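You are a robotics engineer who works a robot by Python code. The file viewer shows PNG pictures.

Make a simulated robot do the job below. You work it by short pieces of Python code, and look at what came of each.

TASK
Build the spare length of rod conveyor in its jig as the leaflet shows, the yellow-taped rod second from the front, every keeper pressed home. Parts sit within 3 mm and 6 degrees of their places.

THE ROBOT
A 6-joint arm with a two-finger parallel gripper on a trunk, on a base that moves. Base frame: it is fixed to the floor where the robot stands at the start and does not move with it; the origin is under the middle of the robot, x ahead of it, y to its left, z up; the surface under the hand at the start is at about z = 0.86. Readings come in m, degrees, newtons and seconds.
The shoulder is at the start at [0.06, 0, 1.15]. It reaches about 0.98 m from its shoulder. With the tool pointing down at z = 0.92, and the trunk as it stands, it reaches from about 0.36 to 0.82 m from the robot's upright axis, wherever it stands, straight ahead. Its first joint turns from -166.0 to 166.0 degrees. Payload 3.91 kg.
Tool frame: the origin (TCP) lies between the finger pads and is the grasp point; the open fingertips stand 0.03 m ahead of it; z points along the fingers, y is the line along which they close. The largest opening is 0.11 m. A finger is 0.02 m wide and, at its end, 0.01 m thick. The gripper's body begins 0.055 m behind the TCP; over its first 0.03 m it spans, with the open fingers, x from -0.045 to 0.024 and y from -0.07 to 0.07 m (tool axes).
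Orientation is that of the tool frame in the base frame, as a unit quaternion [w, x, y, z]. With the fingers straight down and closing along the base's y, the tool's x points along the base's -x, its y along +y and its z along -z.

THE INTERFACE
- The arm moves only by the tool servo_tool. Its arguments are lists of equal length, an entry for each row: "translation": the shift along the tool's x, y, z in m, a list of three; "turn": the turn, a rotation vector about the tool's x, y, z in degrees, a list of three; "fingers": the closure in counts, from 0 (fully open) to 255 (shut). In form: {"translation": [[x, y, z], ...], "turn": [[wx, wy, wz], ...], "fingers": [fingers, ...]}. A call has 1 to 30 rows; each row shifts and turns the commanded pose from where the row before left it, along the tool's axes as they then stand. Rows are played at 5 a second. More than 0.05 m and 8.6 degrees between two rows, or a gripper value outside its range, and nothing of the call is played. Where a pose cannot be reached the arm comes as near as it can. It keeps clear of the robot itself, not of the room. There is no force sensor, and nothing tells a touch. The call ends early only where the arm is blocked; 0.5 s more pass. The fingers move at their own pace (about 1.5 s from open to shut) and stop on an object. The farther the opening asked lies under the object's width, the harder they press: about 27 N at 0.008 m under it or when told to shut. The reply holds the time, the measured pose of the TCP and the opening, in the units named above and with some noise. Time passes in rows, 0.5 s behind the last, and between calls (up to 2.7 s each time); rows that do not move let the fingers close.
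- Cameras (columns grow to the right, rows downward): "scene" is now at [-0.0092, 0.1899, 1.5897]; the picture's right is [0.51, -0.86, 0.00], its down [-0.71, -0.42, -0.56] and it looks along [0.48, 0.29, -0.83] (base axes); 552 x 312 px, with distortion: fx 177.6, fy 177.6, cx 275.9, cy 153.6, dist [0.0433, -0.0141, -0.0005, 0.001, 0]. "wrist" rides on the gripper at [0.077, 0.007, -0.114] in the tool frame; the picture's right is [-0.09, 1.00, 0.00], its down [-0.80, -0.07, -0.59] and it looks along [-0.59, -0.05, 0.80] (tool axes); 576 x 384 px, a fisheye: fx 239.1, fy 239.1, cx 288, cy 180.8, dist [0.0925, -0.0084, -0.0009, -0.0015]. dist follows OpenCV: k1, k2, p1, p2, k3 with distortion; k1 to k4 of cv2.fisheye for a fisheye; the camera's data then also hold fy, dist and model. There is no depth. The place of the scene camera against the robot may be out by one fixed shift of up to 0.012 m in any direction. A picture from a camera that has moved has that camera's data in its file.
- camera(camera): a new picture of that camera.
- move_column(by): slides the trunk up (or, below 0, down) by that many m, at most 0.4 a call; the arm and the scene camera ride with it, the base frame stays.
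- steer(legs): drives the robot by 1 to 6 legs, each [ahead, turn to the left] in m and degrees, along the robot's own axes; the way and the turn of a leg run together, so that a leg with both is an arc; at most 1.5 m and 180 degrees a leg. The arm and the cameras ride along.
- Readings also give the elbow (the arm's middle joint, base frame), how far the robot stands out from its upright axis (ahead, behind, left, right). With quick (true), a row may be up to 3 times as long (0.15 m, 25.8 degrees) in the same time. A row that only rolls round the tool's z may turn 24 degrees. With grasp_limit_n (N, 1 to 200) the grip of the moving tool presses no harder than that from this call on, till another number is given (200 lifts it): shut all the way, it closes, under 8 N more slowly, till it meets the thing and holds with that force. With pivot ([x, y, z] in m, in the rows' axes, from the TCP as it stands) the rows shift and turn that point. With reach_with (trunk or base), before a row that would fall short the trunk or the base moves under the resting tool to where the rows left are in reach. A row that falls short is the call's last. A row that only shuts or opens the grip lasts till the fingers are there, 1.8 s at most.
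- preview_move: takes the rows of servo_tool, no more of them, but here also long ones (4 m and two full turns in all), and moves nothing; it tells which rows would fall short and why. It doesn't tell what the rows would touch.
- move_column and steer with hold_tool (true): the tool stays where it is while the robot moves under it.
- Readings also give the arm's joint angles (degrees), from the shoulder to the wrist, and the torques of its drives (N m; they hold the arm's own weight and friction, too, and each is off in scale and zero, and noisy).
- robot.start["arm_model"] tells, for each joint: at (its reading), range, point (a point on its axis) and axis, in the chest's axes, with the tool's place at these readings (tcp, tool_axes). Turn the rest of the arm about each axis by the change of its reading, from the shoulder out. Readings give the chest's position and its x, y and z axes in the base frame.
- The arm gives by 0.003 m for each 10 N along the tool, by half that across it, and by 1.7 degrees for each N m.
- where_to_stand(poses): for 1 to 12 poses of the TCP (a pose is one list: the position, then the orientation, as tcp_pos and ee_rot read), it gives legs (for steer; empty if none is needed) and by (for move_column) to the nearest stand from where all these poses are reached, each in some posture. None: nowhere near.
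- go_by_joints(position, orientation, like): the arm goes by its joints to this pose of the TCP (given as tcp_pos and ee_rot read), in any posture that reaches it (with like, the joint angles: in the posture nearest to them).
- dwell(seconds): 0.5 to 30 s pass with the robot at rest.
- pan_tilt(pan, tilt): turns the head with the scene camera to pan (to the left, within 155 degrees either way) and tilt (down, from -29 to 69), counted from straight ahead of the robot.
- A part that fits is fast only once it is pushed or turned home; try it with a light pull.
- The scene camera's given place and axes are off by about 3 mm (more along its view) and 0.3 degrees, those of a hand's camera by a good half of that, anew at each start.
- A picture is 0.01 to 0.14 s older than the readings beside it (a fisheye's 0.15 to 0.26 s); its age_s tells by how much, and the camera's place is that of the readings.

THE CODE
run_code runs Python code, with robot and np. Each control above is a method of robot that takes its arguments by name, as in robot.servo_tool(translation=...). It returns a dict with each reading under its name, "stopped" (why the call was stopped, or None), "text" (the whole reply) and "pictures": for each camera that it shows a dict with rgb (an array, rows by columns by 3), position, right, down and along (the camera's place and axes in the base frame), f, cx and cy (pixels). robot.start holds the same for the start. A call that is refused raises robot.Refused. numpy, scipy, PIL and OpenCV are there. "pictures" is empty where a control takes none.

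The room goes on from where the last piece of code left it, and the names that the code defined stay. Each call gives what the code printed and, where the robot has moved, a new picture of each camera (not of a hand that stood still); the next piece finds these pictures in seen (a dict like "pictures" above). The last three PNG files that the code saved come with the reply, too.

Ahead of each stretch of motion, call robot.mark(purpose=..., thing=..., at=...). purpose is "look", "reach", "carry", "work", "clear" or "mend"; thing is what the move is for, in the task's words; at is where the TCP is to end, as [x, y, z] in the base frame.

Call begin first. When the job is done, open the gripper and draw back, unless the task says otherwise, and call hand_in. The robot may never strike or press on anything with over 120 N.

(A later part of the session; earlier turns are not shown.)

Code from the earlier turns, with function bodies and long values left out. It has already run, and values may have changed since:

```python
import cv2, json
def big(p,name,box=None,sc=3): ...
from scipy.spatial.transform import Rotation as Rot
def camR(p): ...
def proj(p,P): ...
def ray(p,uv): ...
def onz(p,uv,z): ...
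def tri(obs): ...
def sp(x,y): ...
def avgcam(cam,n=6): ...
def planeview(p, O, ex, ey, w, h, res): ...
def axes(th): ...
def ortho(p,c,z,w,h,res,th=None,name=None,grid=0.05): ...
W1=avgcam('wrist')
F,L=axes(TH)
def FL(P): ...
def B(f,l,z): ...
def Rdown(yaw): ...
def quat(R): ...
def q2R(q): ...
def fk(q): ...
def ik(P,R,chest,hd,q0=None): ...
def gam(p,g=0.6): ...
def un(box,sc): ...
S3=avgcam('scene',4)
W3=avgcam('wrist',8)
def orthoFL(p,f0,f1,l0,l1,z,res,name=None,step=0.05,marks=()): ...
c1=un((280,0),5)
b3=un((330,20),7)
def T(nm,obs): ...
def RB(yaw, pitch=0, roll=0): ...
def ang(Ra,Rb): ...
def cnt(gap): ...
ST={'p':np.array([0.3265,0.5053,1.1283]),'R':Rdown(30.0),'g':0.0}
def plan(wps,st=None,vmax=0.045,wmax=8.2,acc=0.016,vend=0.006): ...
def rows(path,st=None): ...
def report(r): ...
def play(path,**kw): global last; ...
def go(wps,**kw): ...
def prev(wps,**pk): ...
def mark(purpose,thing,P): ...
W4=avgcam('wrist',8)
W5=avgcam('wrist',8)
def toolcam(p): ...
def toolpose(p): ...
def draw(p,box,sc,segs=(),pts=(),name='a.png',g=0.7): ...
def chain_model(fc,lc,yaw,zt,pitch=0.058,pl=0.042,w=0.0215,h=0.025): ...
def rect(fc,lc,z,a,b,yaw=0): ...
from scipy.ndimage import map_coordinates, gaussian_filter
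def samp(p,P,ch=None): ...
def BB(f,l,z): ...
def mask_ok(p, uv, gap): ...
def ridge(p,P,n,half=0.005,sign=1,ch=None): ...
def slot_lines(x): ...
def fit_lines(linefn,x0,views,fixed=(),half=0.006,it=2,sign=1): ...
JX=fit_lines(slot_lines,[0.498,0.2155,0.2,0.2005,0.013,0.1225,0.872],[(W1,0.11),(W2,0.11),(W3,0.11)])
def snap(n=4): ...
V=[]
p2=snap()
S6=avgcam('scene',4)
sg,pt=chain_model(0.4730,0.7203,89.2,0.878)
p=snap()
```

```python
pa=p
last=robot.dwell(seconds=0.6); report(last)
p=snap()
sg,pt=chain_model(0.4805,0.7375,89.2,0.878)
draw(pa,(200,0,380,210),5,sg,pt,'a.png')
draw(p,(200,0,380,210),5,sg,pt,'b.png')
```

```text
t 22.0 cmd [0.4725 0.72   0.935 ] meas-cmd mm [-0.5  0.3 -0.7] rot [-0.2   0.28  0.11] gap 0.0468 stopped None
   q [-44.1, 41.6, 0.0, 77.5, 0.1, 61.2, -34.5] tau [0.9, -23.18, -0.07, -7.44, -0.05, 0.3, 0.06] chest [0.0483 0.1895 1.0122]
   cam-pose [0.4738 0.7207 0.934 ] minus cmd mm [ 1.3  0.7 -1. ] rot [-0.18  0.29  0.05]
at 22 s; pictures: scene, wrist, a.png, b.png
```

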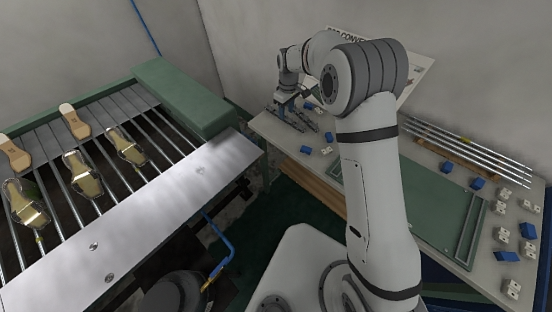

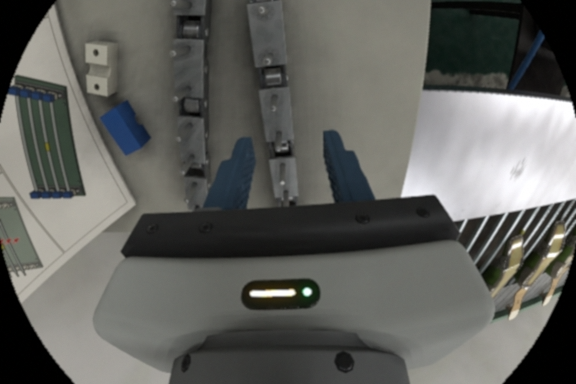

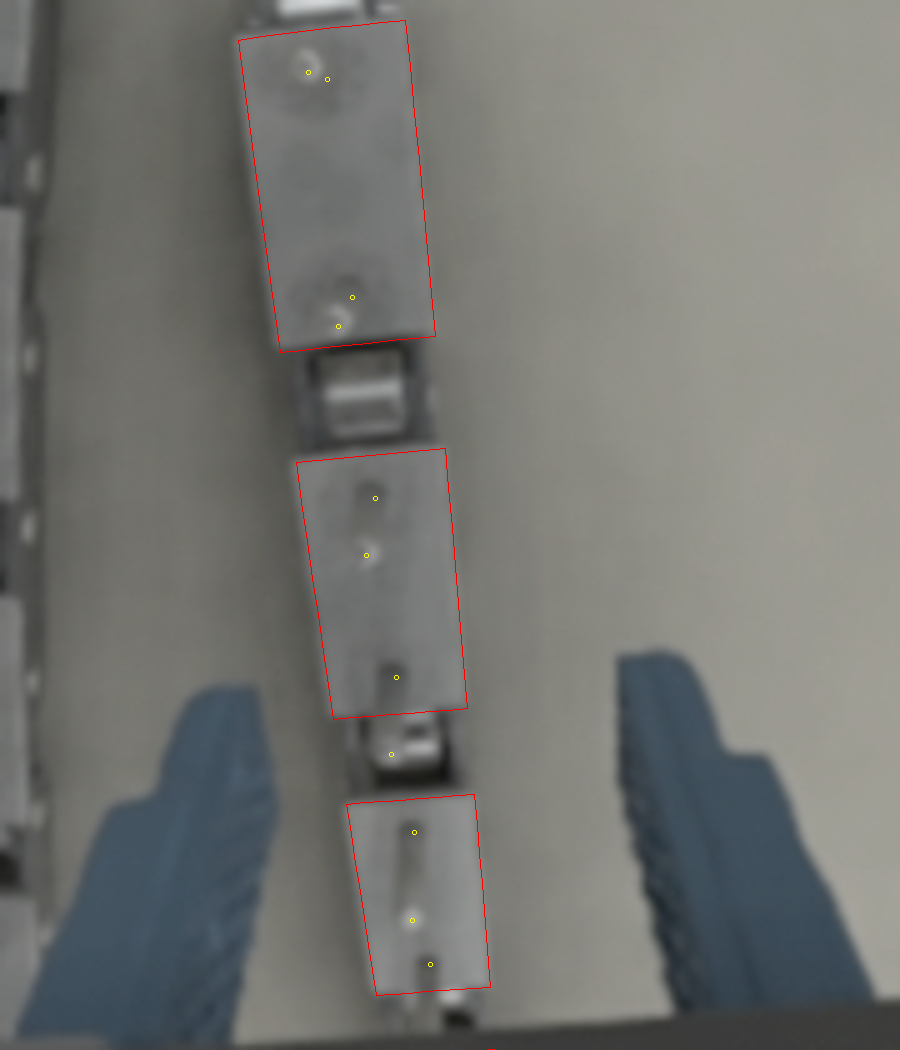

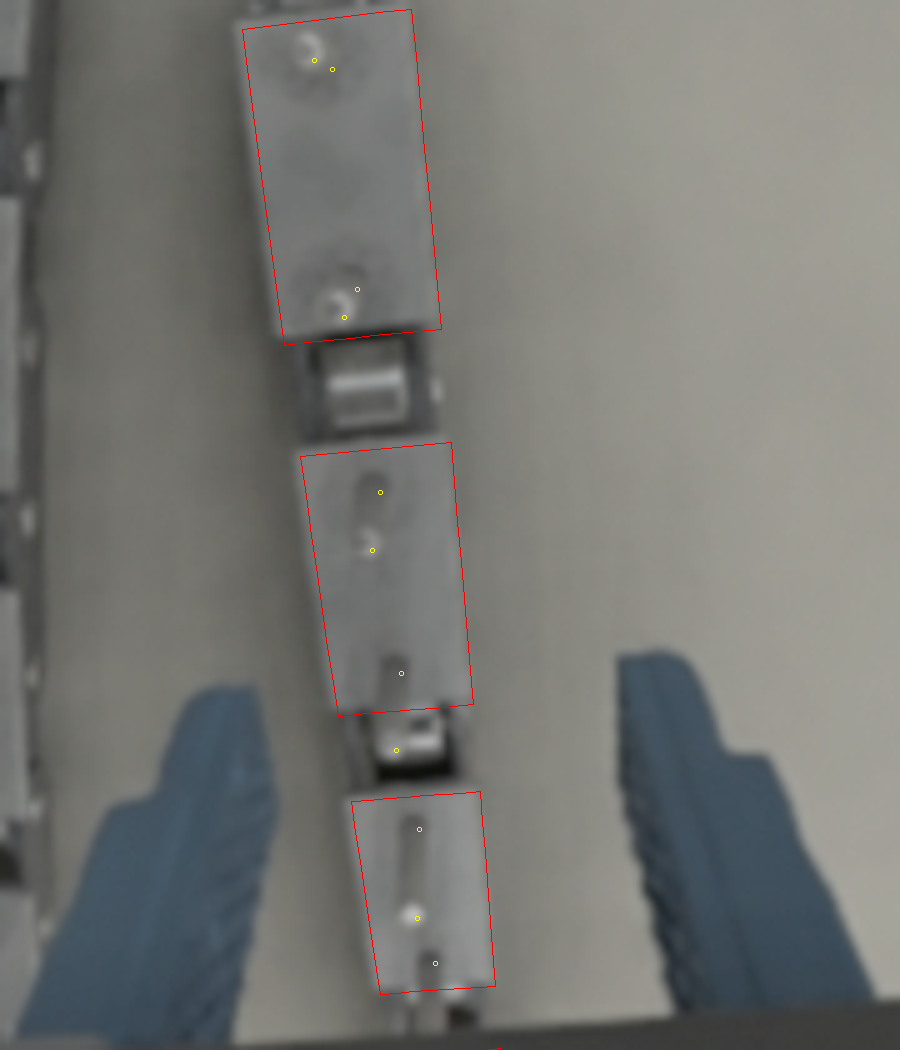

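```python
def go(wps,hold=0,**kw):
    pk={k:kw.pop(k) for k in list(kw) if k in('vmax','wmax','acc','vend')}
    path=plan(wps,**pk); path+= [path[-1]]*hold
    return play(path,**kw)
def grip(g,**kw):
    return play([dict(p=ST['p'],R=ST['R'],g=g)],**kw)
def shut(path,g): return path+[dict(p=path[-1]['p'],R=path[-1]['R'],g=g)]
mark('reach','first side chain',B(0.4813,0.7368,0.899))
path=plan([dict(p=B(0.480,0.7361,0.922),r=0.012),dict(p=B(0.480,0.7361,0.900))],vend=0.003)
play(shut(path+[path[-1]],255))
p=snap()
sg,pt=chain_model(0.4813,0.7368,89.2,0.878)
draw(p,(200,0,380,210),5,sg,pt,'a.png')
```

```text
t 23.6 cmd [0.48   0.7361 0.9   ] meas-cmd mm [-1.4 -0.6 -0.1] rot [ 0.16 -0.03  0.11] gap 0.0221 stopped None
   q [-44.5, 46.0, 0.0, 74.9, -0.1, 58.9, -34.0] tau [0.27, -24.1, 0.16, -6.99, -0.02, 0.55, 0.08] chest [0.0483 0.1896 1.0122]
   cam-pose [0.4804 0.7353 0.9003] minus cmd mm [ 0.4 -0.8  0.3] rot [ 0.1  -0.08  0.06]
at 24 s; pictures: scene, wrist, a.png
```

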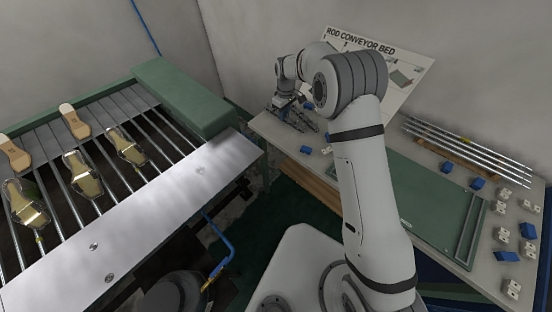

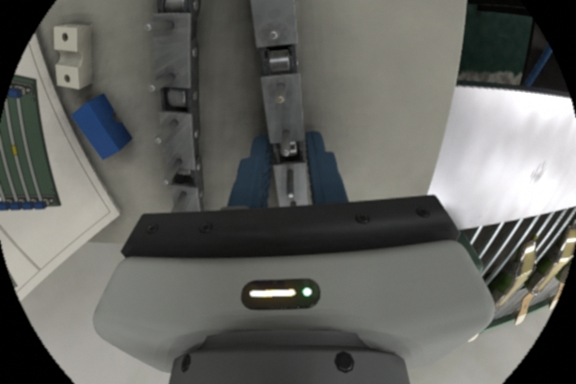

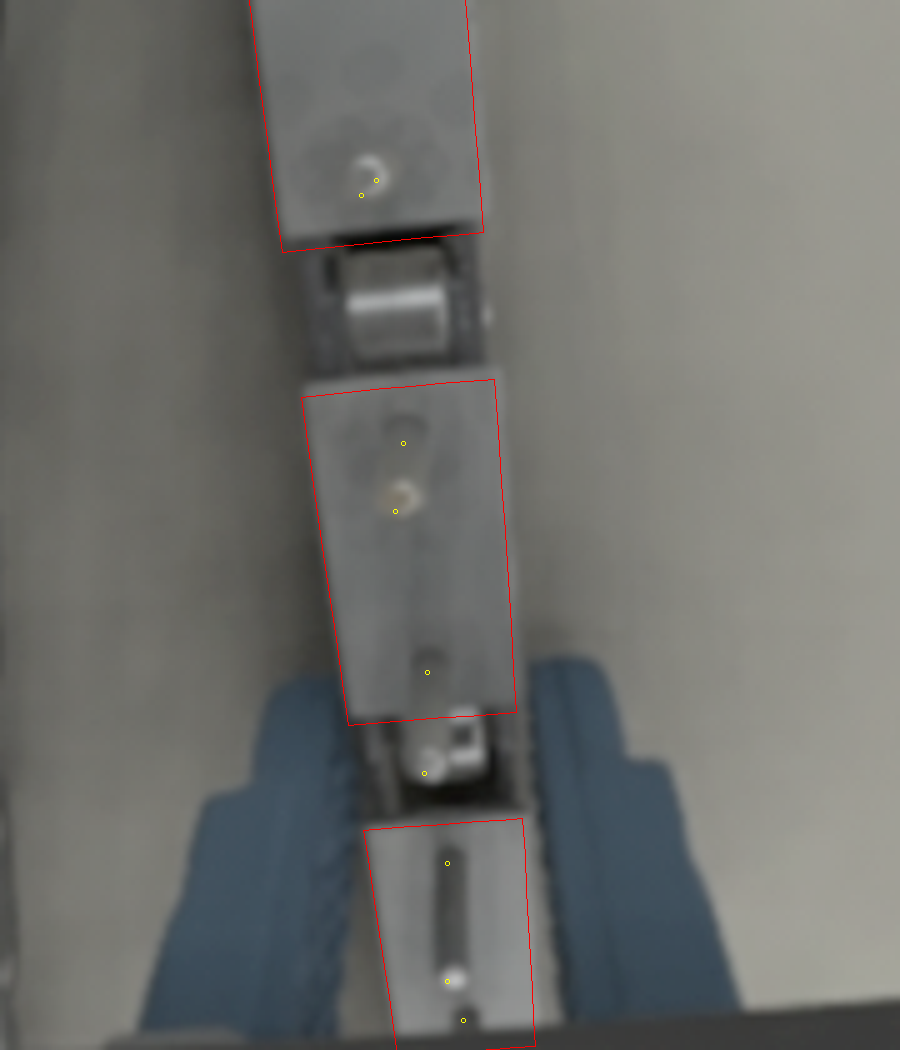

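```python
mark('carry','first side chain',B(0.498,0.416,0.906))
here=dict(p=ST['p'].copy(),R=ST['R'].copy(),g=255)
path=[here]+plan([dict(p=B(0.480,0.7361,0.955),r=0.03),dict(p=B(0.470,0.69,0.965))],acc=0.008)
play(path+[path[-1]])
p=snap()
def chain_inhand(p,x,y,yaw,zt,pitch_deg=0,**k):
    # model in tool frame -> world; zt = tool z of the plate tops
    Rm=Rot.from_euler('zy',[yaw,pitch_deg],degrees=True).as_matrix(); segs=[];pts=[]
    tf=lambda v:p['P']+p['Rt']@(np.array([x,y,zt])+Rm@np.array(v))
    for k in range(4):
        c=(k-1.5)*0.058
        segs.append([tf([c+sx*0.021,sy*0.011,0]) for sx,sy in[(-1,-1),(1,-1),(1,1),(-1,1),(-1,-1)]])
        for sg in(-1,1): pts+=[tf([c+sg*0.0145,0,0]),tf([c+sg*0.0145,0,-0.0245])]
    return segs,pts
draw(p,(200,0,380,210),5,*chain_inhand(p,0,0,0,0.0223),'a.png')
```

```text
t 25.7 cmd [0.47  0.69  0.965] meas-cmd mm [ 0.2 -0.5 -1.5] rot [-0.2   0.28 -0.05] gap 0.0221 stopped None
   q [-42.7, 36.1, 0.0, 82.6, 0.1, 61.6, -35.9] tau [0.45, -24.65, 0.36, -9.27, -0.08, 0.2, 0.09] chest [0.0484 0.1897 1.0122]
   cam-pose [0.4703 0.6897 0.9636] minus cmd mm [ 0.3 -0.3 -1.4] rot [-0.09  0.28  0.06]
at 26 s; pictures: scene, wrist, a.png
```

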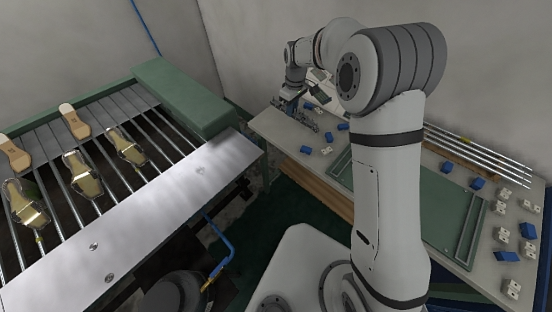

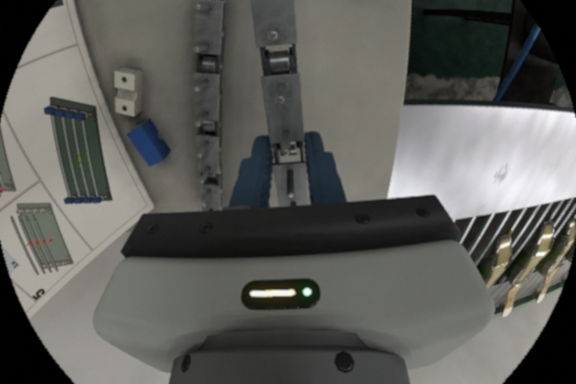

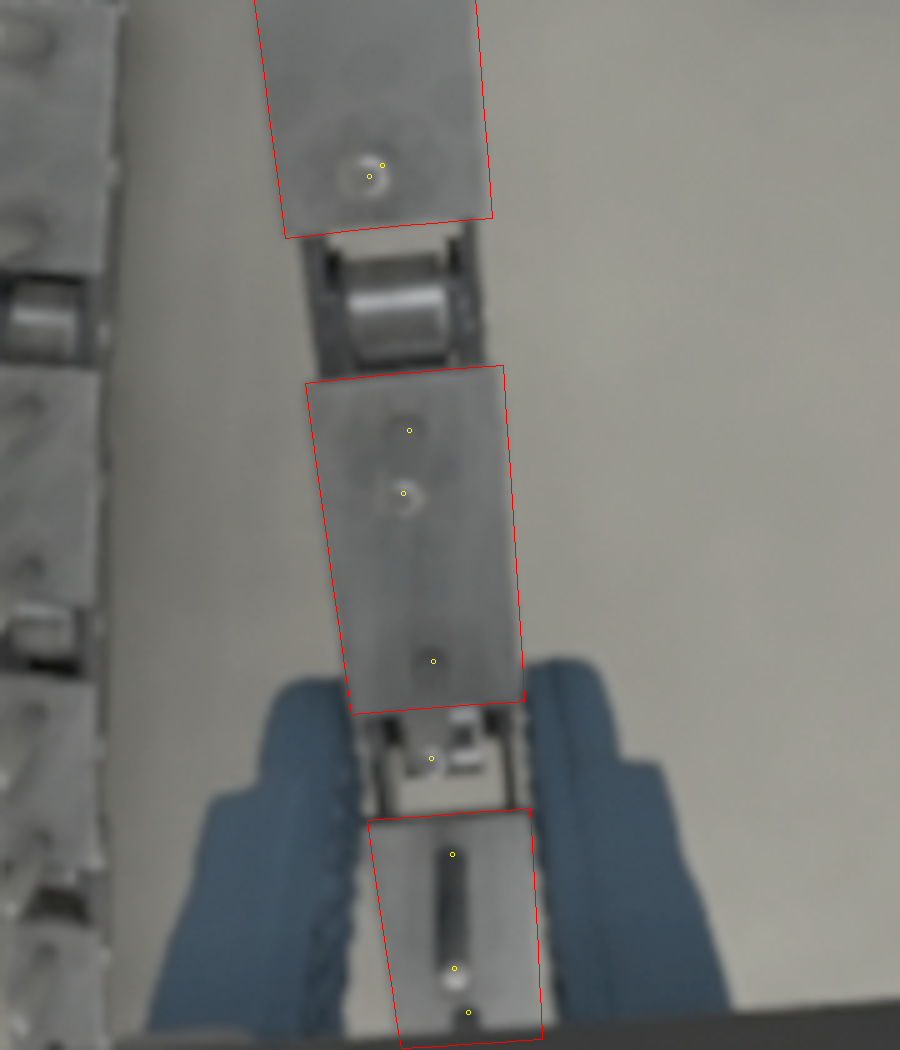

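```python
go([dict(p=B(0.467,0.462,0.968),R=RB(-0.3))],hold=2)
p=snap(6); pS=p
x=fit_lines(slot_lines,JX,[(W3,0.11)],fixed=(6,),half=0.007); print(x.round(4)); JX3=x
def slot_rects(x):
    o=[]
    for sd in(1,-1):
        t=np.radians(x[2]); o.append(rect(x[0]-sd*x[3]*np.sin(t),x[1]+sd*x[3]*np.cos(t),x[6],2*x[5],2*x[4],x[2]))
    return o
draw(p,(140,0,380,210),5,slot_rects(JX3),name='a.png')
```

```text
t 28.8 cmd [0.467 0.462 0.968] meas-cmd mm [ 0.3  1.5 -2.1] rot [-0.17  0.38  0.13] gap 0.0221 stopped None
   q [-25.2, 15.2, 0.0, 116.1, 0.1, 48.9, 35.9] tau [0.24, -15.28, 0.06, -8.04, -0.18, 0.37, 0.15] chest [0.0485 0.1897 1.0122]
   cam-pose [0.468  0.4622 0.9673] minus cmd mm [ 1.   0.2 -0.7] rot [-0.18  0.31  0.3 ]
  view 0 line 0 45 mean 0.01 sd 0.19
  view 0 line 1 7 mean -0.23 sd 0.25
  view 0 line 2 45 mean -0.08 sd 0.23
  view 0 line 3 7 mean -0.03 sd 0.05
  view 0 line 4 45 mean -0.03 sd 0.04
  view 0 line 5 7 mean 0.30 sd 0.30
  view 0 line 6 45 mean 0.03 sd 0.04
  view 0 line 7 7 mean -0.10 sd 0.34
[ 0.4972  0.215  -0.4794  0.2009  0.0133  0.1235  0.8713]
at 29 s; pictures: scene, wrist, a.png
```

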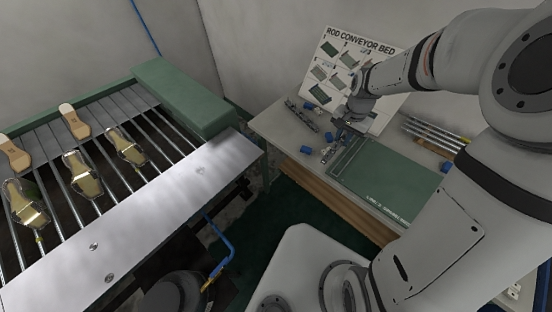

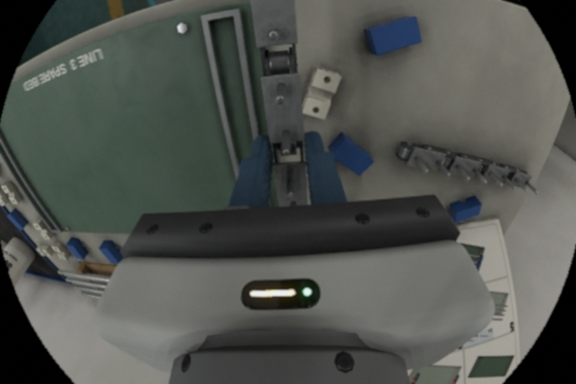

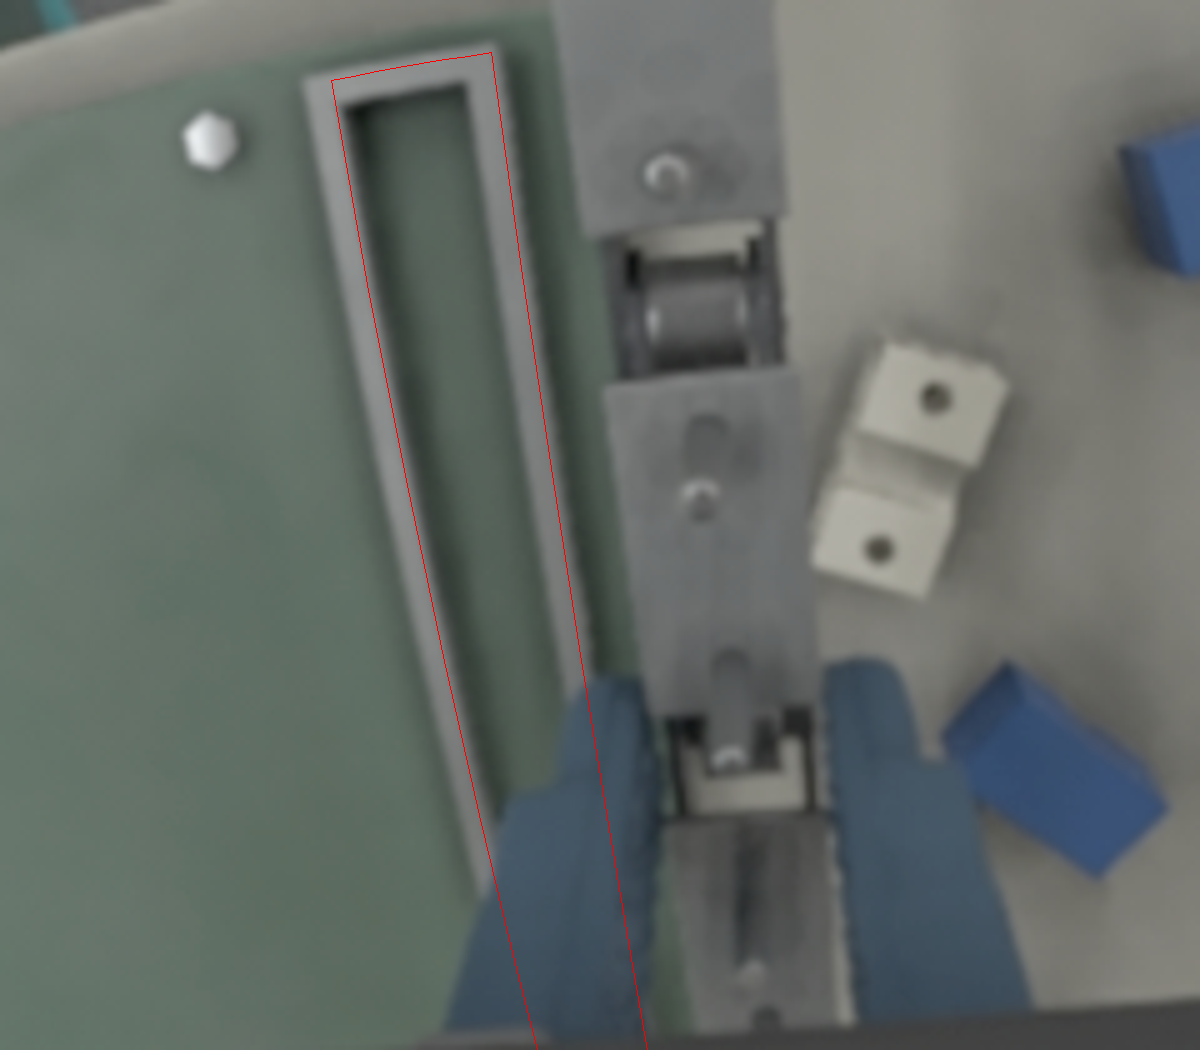

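```python
H0=[]
for uv in [c1(133,528),c1(167,605),c1(280,742),c1(306,803),c1(328,880),c1(335,936),c1(138,985),c1(204,964),wp_(611,86) if False else ((611+.5)/2.5-.5,(86+.5)/2.5-.5),((630+.5)/2.5-.5,(132+.5)/2.5-.5),((677+.5)/2.5-.5,(304+.5)/2.5-.5),((699+.5)/2.5-.5,(339+.5)/2.5-.5)]:
    H0.append(onz(W1,uv,0.873)[0])
H0+=[onz(W3,b3(324,306),0.874)[0],onz(W3,b3(251,417),0.874)[0]]
for (x,y) in[(683,190),(769,227)]:
    Q=B(0.68-y*0.0003,0.86-x*0.0003,0.88); c=W5['position']; H0.append(c+(Q-c)*(0.874-c[2])/(0.88-c[2]))
H0=np.array(H0); print(FL(H0).round(4))
def hole(p,X,search=0.004,rad=0.0042,res=0.00025):
    X=np.array(X,float); n=int((search+rad+0.002)/res); g=np.arange(-n,n+1)*res
    a,b=np.meshgrid(g,g,indexing='ij'); P=X+a[...,None]*F+b[...,None]*L
    im=samp(p,P); sm=gaussian_filter(im,0.0012/res)-gaussian_filter(im,0.003/res)
    sm[np.hypot(a,b)>search]=1e9; i,j=np.unravel_index(np.argmin(sm),sm.shape); ca,cb=a[i,j],b[i,j]
    for _ in range(4):
        rr=np.hypot(a-ca,b-cb); bg=np.median(im[(rr>rad)&(rr<rad+0.001)]); dk=im[rr<0.0012].mean()
        w=np.clip(bg-im-0.35*(bg-dk),0,None)*(rr<rad)
        if w.sum()<=0: return None,0
        ca,cb=(w*a).sum()/w.sum(),(w*b).sum()/w.sum()
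    return X+ca*F+cb*L,(bg-dk)/bg
OBS=[]
for vi,p in enumerate(V):
    uv=proj(p,H0); m=mask_ok(p,uv,p['gap']); 
    for k in np.where(m)[0]:
        d=H0[k]-p['position']; 
        if np.hypot(d[0],d[1])/abs(d[2])>1.6: continue
        X,cn=hole(p,H0[k])
        if X is not None and cn>0.2: OBS.append((vi,k,proj(p,X))); print(vi,k,(FL(X-H0[k])*1000).round(1),round(cn,2))
```

```text
[[ 0.513  -0.0533  0.873 ]
 [ 0.5419 -0.0532  0.873 ]
 [ 0.6059 -0.0353  0.873 ]
 [ 0.6339 -0.0343  0.873 ]
 [ 0.6705 -0.0367  0.873 ]
 [ 0.6979 -0.0418  0.873 ]
 [ 0.6886 -0.1223  0.873 ]
 [ 0.6895 -0.0943  0.873 ]
 [ 0.3759 -0.0909  0.873 ]
 [ 0.4044 -0.0934  0.873 ]
 [ 0.5144 -0.1171  0.873 ]
 [ 0.5434 -0.115   0.873 ]
 [ 0.4379  0.4976  0.874 ]
 [ 0.4647  0.4869  0.874 ]
 [ 0.6267  0.6577  0.874 ]
 [ 0.6153  0.6313  0.874 ]]
0 0 [0.4 0.  0. ] 0.32
0 1 [0.7 0.1 0. ] 0.31
0 2 [ 0.5 -0.1  0. ] 0.24
0 3 [1.9 0.4 0. ] 0.25
0 9 [0.3 0.4 0. ] 0.35
0 10 [ 0.7 -1.   0. ] 0.27
0 11 [ 0.9 -0.6  0. ] 0.28
0 12 [0.2 0.2 0. ] 0.51
0 13 [0.4 0.2 0. ] 0.53
2 14 [-0.2  0.2  0. ] 0.49
2 15 [-0.1 -0.   0. ] 0.56
3 14 [-0.6  0.4  0. ] 0.57
3 15 [-0.6  0.5  0. ] 0.65
4 14 [-0.6  0.4  0. ] 0.57
4 15 [-0.6  0.5  0. ] 0.65
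5 14 [-0.1  1.6  0. ] 0.65
5 15 [-0.1  1.4  0. ] 0.73
6 14 [-0.2  0.9  0. ] 0.7
6 15 [-0.2  0.8  0. ] 0.68
7 14 [0.2 0.1 0. ] 0.64
7 15 [ 0.1 -0.2  0. ] 0.69
8 14 [0.1 0.4 0. ] 0.71
8 15 [0. 0. 0.] 0.69
9 12 [ 0.7 -0.4  0. ] 0.64
9 13 [ 0.9 -0.3  0. ] 0.68
at 29 s; pictures: none, as the robot has not moved
```

```python
def mask_ok(p,uv,gap):
    m=np.ones(len(uv),bool)
    m&=(uv[:,1]>3)&(uv[:,0]>3)&(uv[:,0]<572)&(np.hypot(uv[:,0]-288,uv[:,1]-181)<285)
    m&=uv[:,1]<(208-(uv[:,0]-135)*0.05)
    c=toolcam(p); hs=[]
    for sg in(-1,1):
        P=np.array([[x,sg*(gap/2+y),z] for x in(-0.012,0.012) for y,z in[(-0.001,0.032),(0.012,0.032),(0.02,0.005),(0.025,-0.05),(-0.001,-0.05)]])
        hs.append(cv2.convexHull(proj(c,P).astype(np.float32)))
    if p.get('held') is not None: hs.append(cv2.convexHull(proj(c,np.array(p['held'])).astype(np.float32)))
    for h in hs: m&=np.array([cv2.pointPolygonTest(h,(float(a),float(b)),True)<-1 for a,b in uv])
    return m
def boxpts(x,y,z0,z1): return [[a,b,c] for a in(-x,x) for b in(-y,y) for c in(z0,z1)]
pS['held']=boxpts(0.1,0.012,0.022,0.04)
x=JX3.copy(); x[6]=0.874
x=fit_lines(slot_lines,x,[(W3,0.11),(pS,0.022)],half=0.007,it=3); print(x.round(4))
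xs=fit_lines(slot_lines,x,[(pS,0.022)],fixed=(3,5,6),half=0.007,it=2); print(xs.round(4))
orthoFL(pS,0.36,0.56,0.36,0.45,x[6],0.0002,'a.png',step=0.01)
draw(pS,(0,0,280,260),4.5,slot_rects(x),name='b.png')
```

```text
view 0 line 0 45 mean 0.11 sd 0.21
  view 0 line 1 7 mean -0.15 sd 0.24
  view 0 line 2 45 mean 0.20 sd 0.25
  view 0 line 3 7 mean -0.19 sd 0.06
  view 0 line 4 45 mean -0.02 sd 0.02
  view 0 line 5 7 mean 0.20 sd 0.32
  view 0 line 6 45 mean -0.04 sd 1.33
  view 0 line 7 7 mean -0.48 sd 0.34
  view 1 line 0 19 mean -0.53 sd 0.08
  view 1 line 2 22 mean -0.41 sd 0.06
  view 1 line 3 7 mean 0.86 sd 0.08
  view 1 line 4 23 mean 0.07 sd 0.01
  view 1 line 6 19 mean 0.07 sd 2.21
[ 0.4966  0.2148 -0.4443  0.2005  0.0133  0.1225  0.8742]
  view 0 line 0 19 mean -0.04 sd 0.09
  view 0 line 2 22 mean -0.10 sd 0.10
  view 0 line 3 7 mean -0.03 sd 0.07
  view 0 line 4 23 mean 0.03 sd 0.01
  view 0 line 6 20 mean -0.02 sd 2.36
[ 0.4984  0.2147 -0.1908  0.2005  0.0132  0.1225  0.8742]
at 29 s; pictures: a.png, b.png
```

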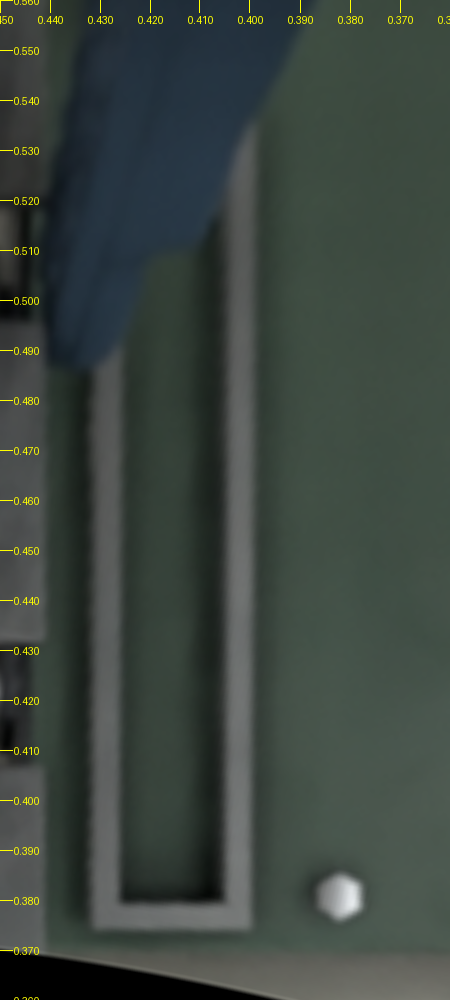

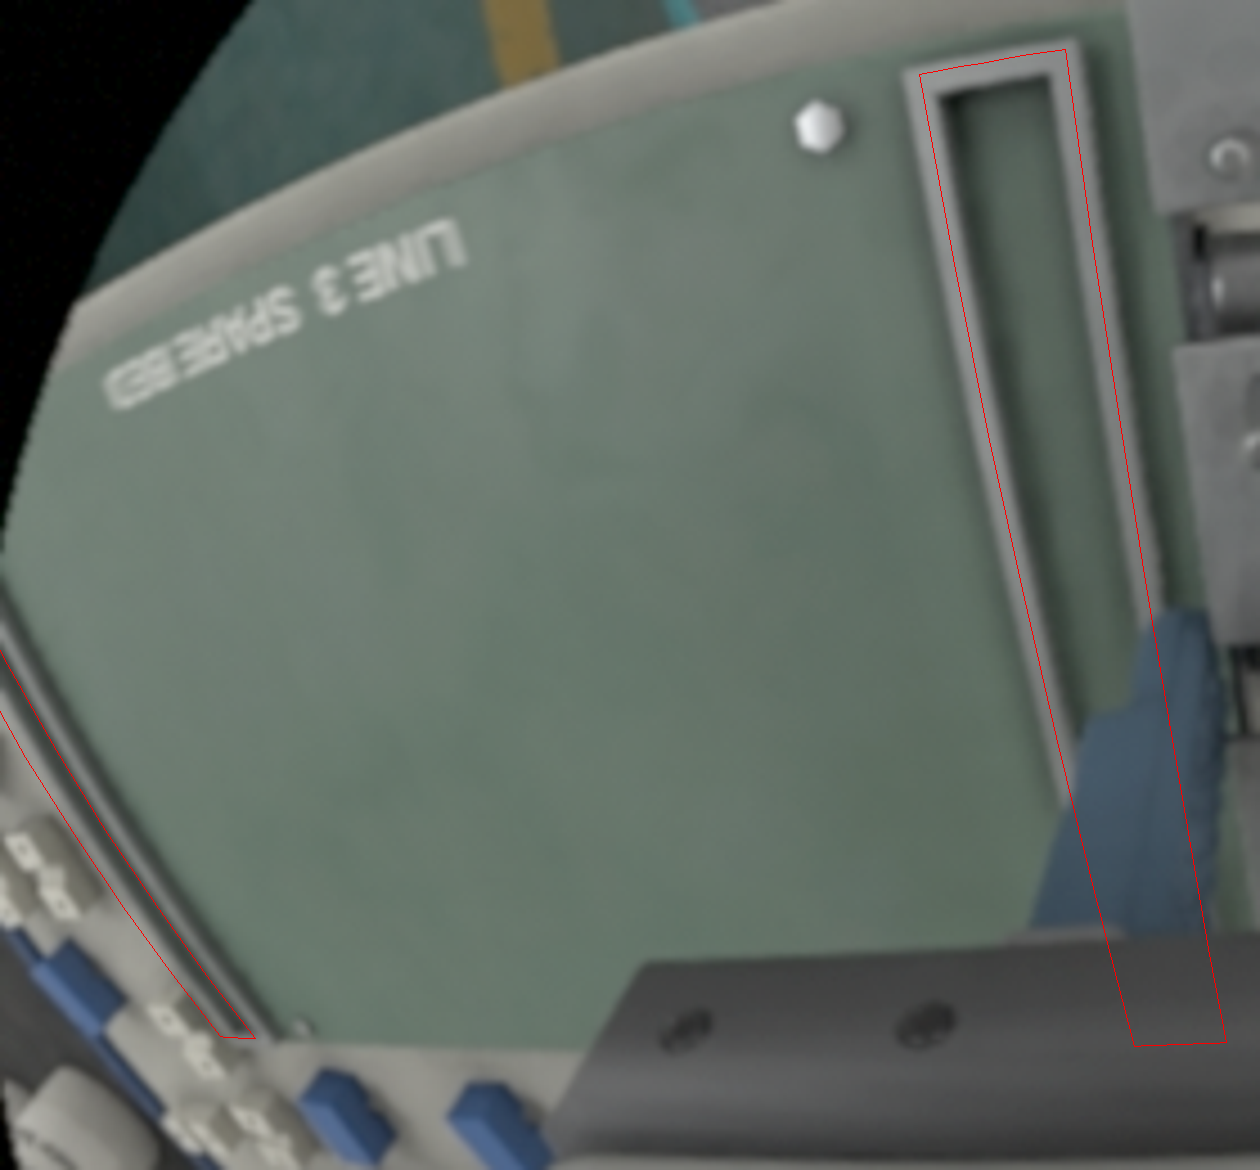

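```python
go([dict(p=B(0.4985,0.4155,0.945),R=RB(-0.5),r=0.015),dict(p=B(0.4985,0.4155,0.921))],hold=2,vend=0.003)
p=snap(6); p['held']=pS['held']
SL=[rect(0.499,0.4153,0.874,0.251,0.0326,-0.25),rect(0.499,0.4153,0.874,0.239,0.0206,-0.25)]
draw(p,(200,0,380,210),5,[(r_,(0,255,255)) for r_ in SL],name='a.png')
draw(p,(200,0,380,210),5,name='b.png')
```

```text
t 30.1 cmd [0.4985 0.4155 0.921 ] meas-cmd mm [-0.2  0.7 -1.7] rot [ 0.02  0.11 -0.01] gap 0.0221 stopped None
   q [-18.1, 19.9, 0.0, 118.2, 0.0, 42.2, 29.2] tau [0.35, -17.37, 0.61, -7.1, -0.03, 0.34, 0.04] chest [0.0483 0.1896 1.0122]
   cam-pose [0.5002 0.4162 0.9212] minus cmd mm [1.7 0.7 0.2] rot [-0.06  0.17 -0.02]
at 30 s; pictures: scene, wrist, a.png, b.png
```

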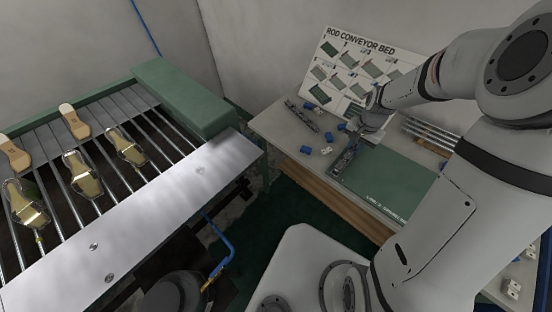

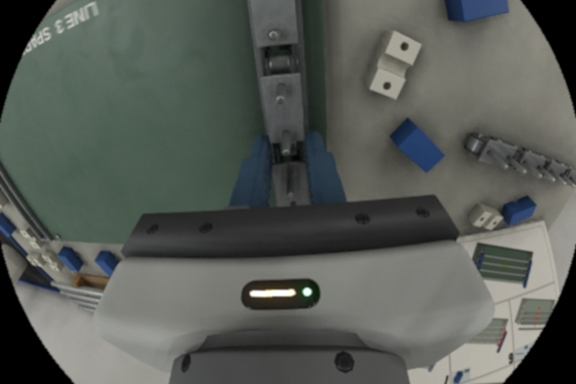

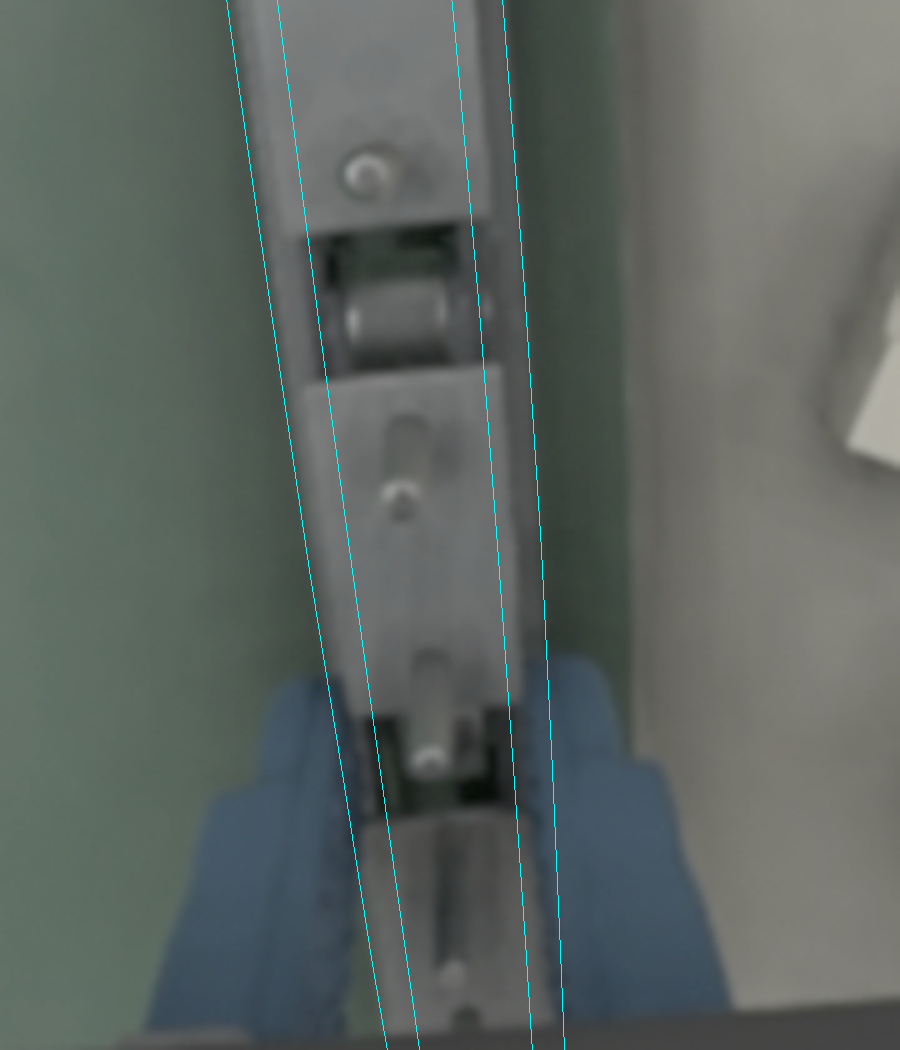

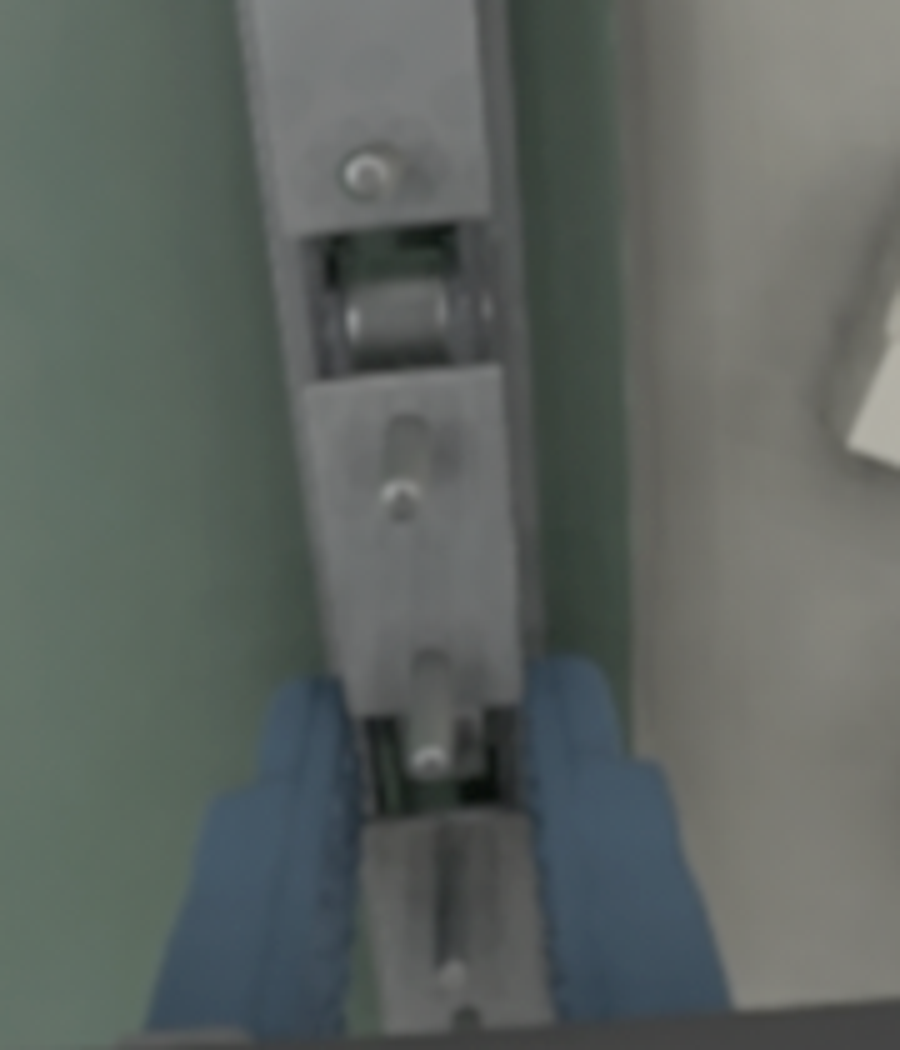

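```python
def edge(p,P,n,half=0.003,sign=1,ch=None,N=61):
    # offset along n of the strongest step (sign=+1: brighter toward +n)
    t=np.linspace(-half,half,N)
    prof=samp(p,P[:,None,:]+t[None,:,None]*n,ch); g=np.gradient(prof,axis=1)*sign; out=[];st=[]
    for gr in g:
        i=np.argmax(gr); w=np.clip(gr-0.5*gr[i],0,None); j0=j1=i
        while j0>0 and w[j0]>0:j0-=1
        while j1<N-1 and w[j1]>0:j1+=1
        out.append(w[j0:j1+1]@t[j0:j1+1]/max(w[j0:j1+1].sum(),1e-9)); st.append(gr[j0:j1+1].sum())
    return np.array(out),np.array(st)
GR=(1,-2,1)
for pp,fs in((p,np.arange(0.412,0.495,0.002)),(pS,np.arange(0.38,0.48,0.002)),(W3,np.arange(0.38,0.615,0.002))):
  for l0,sg in((0.4316,-1),(0.399,1)):
    P=BB(fs,fs*0+l0,0.874); d,st=edge(pp,P,L,0.003,sg); c=np.polyfit(fs-0.499,l0+d,1); 
    d2,st2=edge(pp,P,L,0.003,sg,GR); c2=np.polyfit(fs-0.499,l0+d2,1)
    print(l0,'lum: l@0.499 %.4f yaw %.2f sd %.2f'%(c[1],np.degrees(c[0]),1000*np.std(l0+d-np.polyval(c,fs-0.499))),' chroma: %.4f yaw %.2f sd %.2f'%(c2[1],np.degrees(c2[0]),1000*np.std(l0+d2-np.polyval(c2,fs-0.499))))
a=orthoFL(p,0.40,0.56,0.385,0.46,0.874,0.00015,step=0.01,name='a.png')
a=orthoFL(p,0.40,0.56,0.385,0.46,0.9212-0.022,0.00015,step=0.01,name='b.png')
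```

```text
0.4316 lum: l@0.499 0.4310 yaw 0.52 sd 1.46  chroma: 0.4312 yaw -0.78 sd 0.52
0.399 lum: l@0.499 0.4003 yaw 0.01 sd 0.21  chroma: 0.3992 yaw -0.63 sd 0.50
0.4316 lum: l@0.499 0.4314 yaw -0.15 sd 0.20  chroma: 0.4319 yaw -0.48 sd 0.85
0.399 lum: l@0.499 0.3991 yaw -0.38 sd 0.05  chroma: 0.3987 yaw -0.18 sd 0.60
0.4316 lum: l@0.499 0.4315 yaw -0.62 sd 0.14  chroma: 0.4324 yaw -0.47 sd 0.69
0.399 lum: l@0.499 0.3995 yaw -0.56 sd 0.26  chroma: 0.3985 yaw -0.50 sd 0.61
at 30 s; pictures: a.png, b.png
```

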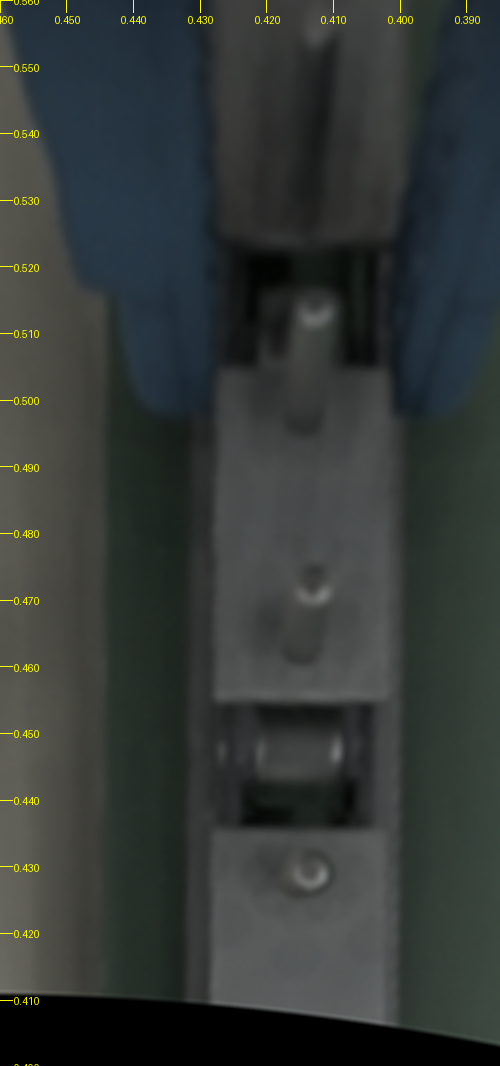

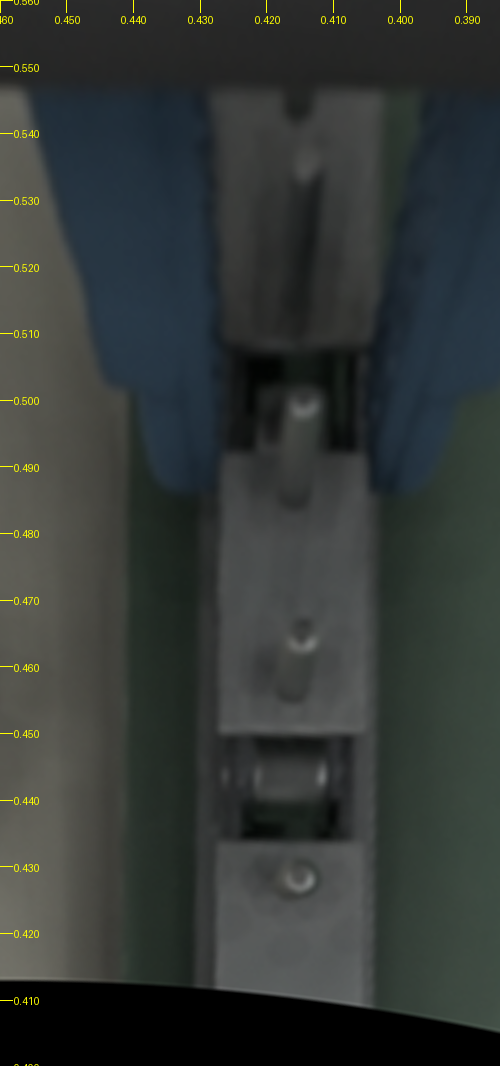

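```python
go([dict(p=B(0.4971,0.4148,0.917),r=0.002,v=0.004),dict(p=B(0.4971,0.4148,0.9052),v=0.004)],hold=1,vend=0.002)
p=snap(6); p['held']=pS['held']
draw(p,(200,0,380,210),5,*chain_inhand(p,-0.0002,-0.0003,0,0.022),'a.png')
S=avgcam('scene',4); big(S,'b.png',(300,90,400,180),10)
```

```text
t 31.5 cmd [0.4971 0.4148 0.9052] meas-cmd mm [-1.1  1.8  5.2] rot [ 0.11 -0.02 -0.01] gap 0.0221 stopped None
   q [-18.0, 20.8, 0.0, 119.0, 0.1, 40.3, 29.1] tau [0.84, -10.36, 0.04, -2.97, -0.14, 0.37, 0.05] chest [0.0478 0.1894 1.0123]
   cam-pose [0.4975 0.4155 0.9102] minus cmd mm [0.4 0.7 5. ] rot [0.   0.09 0.01]
at 32 s; pictures: scene, wrist, a.png, b.png
```

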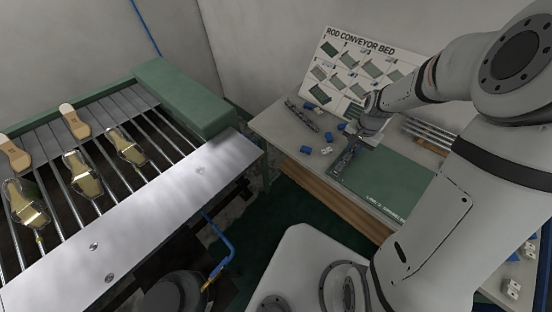

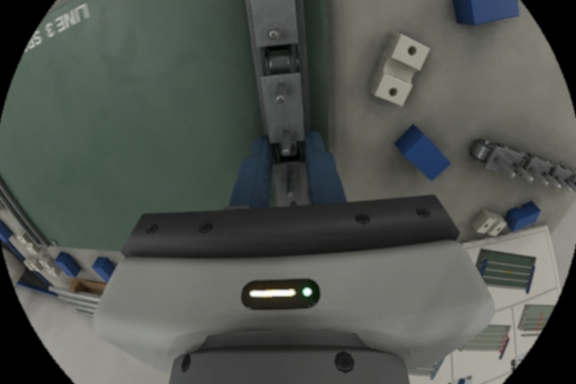

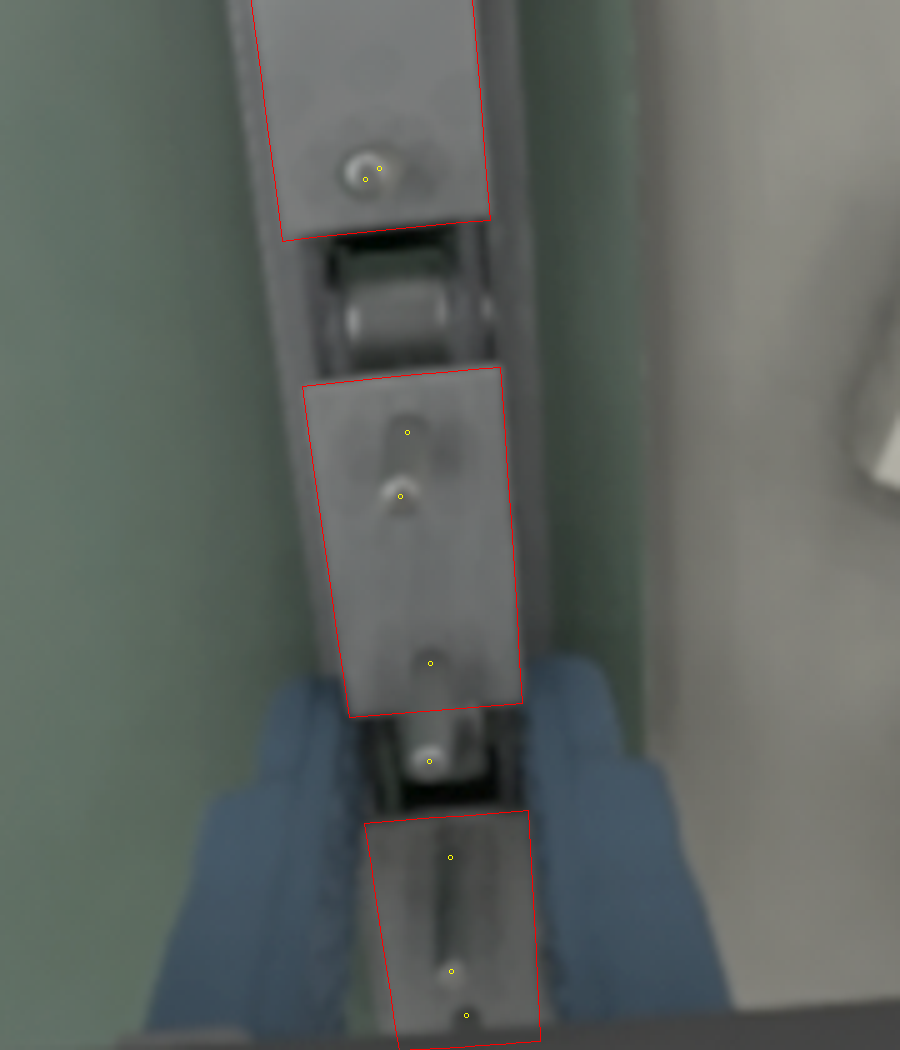

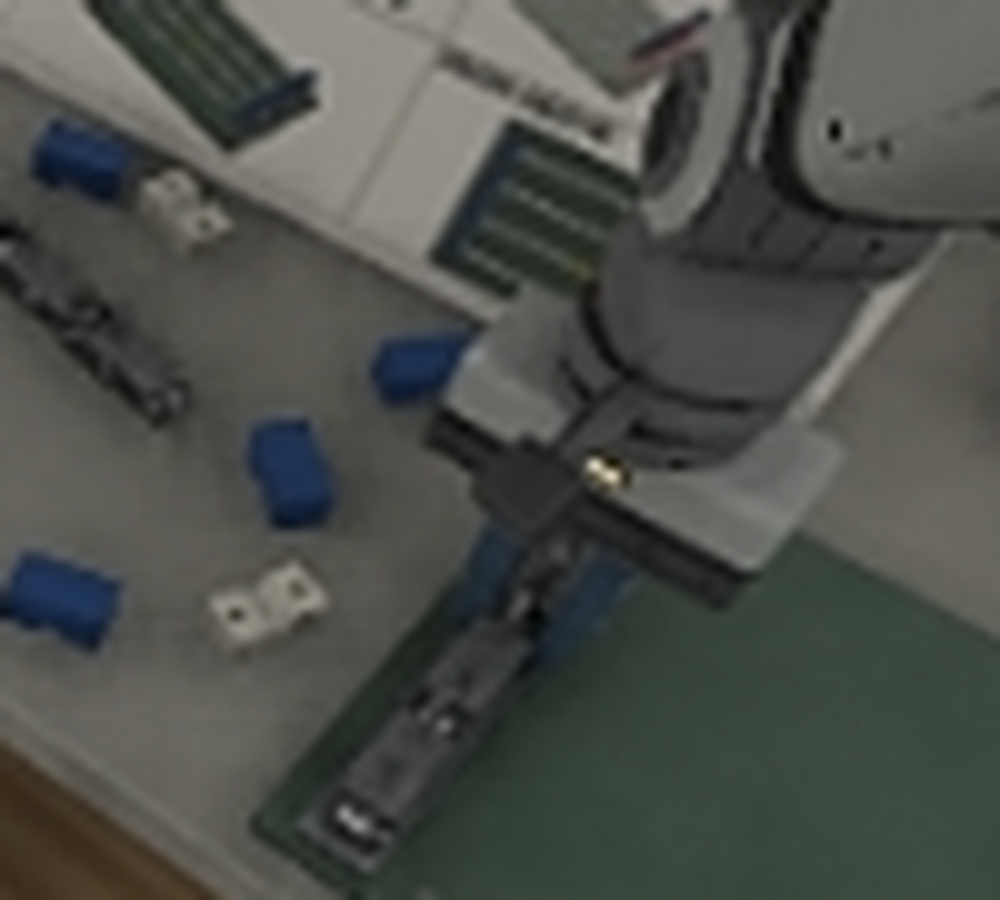

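```python
def sweep(views,f0,f1,l0,l1,zs,s1=1.0,s2=6,res=0.0007):
    ff,ll=np.meshgrid(np.arange(f0,f1,res),np.arange(l0,l1,res),indexing='ij'); out=[]
    for z in zs:
        o=[]
        for q in views:
            a=samp(q,BB(ff,ll,z)); a=gaussian_filter(a,s1)-gaussian_filter(a,s2); o.append(a[6:-6,6:-6].ravel())
        out.append((round(float(z),4),round(float(np.corrcoef(*o)[0,1]),3)))
    return out
zs=np.arange(0.854,0.876,0.002)
print('text',sweep([W3,pS],0.371,0.395,0.16,0.30,zs))
print('plate',sweep([W3,p],0.43,0.58,0.25,0.37,zs,2,10))
pP=p
sd=onz(p,[(411.5,51),(393,92)],0.874); c=sd.mean(0); d=FL(sd[1]-sd[0]); yw=np.degrees(np.arctan2(d[1],d[0])); cf=FL(c); print(cf,yw)
draw(p,(360,20,445,120),11,[rect(cf[0],cf[1],0.874,0.044,0.022,yw),(rect(cf[0],cf[1],0.860,0.044,0.022,yw),(0,255,255)),(rect(cf[0],cf[1],0.856,0.044,0.022,yw),(0,0,255))],name='a.png')
q=V[8]
sd=np.array([hole(q,H0[k])[0] for k in(14,15)]); c=sd.mean(0); d=FL(sd[1]-sd[0]); yw=np.degrees(np.arctan2(d[1],d[0])); cf=FL(c); print(cf,yw)
q=V[7]
draw(q,(45,15,140,165),7,[rect(cf[0],cf[1],0.874,0.044,0.022,yw),(rect(cf[0],cf[1],0.860,0.044,0.022,yw),(0,255,255)),(rect(cf[0],cf[1],0.856,0.044,0.022,yw),(0,0,255))],name='b.png')
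```

```text
text [(0.854, 0.3), (0.856, 0.216), (0.858, 0.142), (0.86, 0.118), (0.862, 0.167), (0.864, 0.291), (0.866, 0.477), (0.868, 0.662), (0.87, 0.727), (0.872, 0.613), (0.874, 0.417), (0.876, 0.27)]
plate [(0.854, 0.002), (0.856, 0.022), (0.858, 0.042), (0.86, 0.061), (0.862, 0.081), (0.864, 0.103), (0.866, 0.126), (0.868, 0.147), (0.87, 0.162), (0.872, 0.168), (0.874, 0.166), (0.876, 0.157)]
[0.45231294 0.4924779  0.874     ] -21.26160298234633
[0.62107593 0.64470618 0.874     ] -113.16605442272467
at 32 s; pictures: a.png, b.png
```

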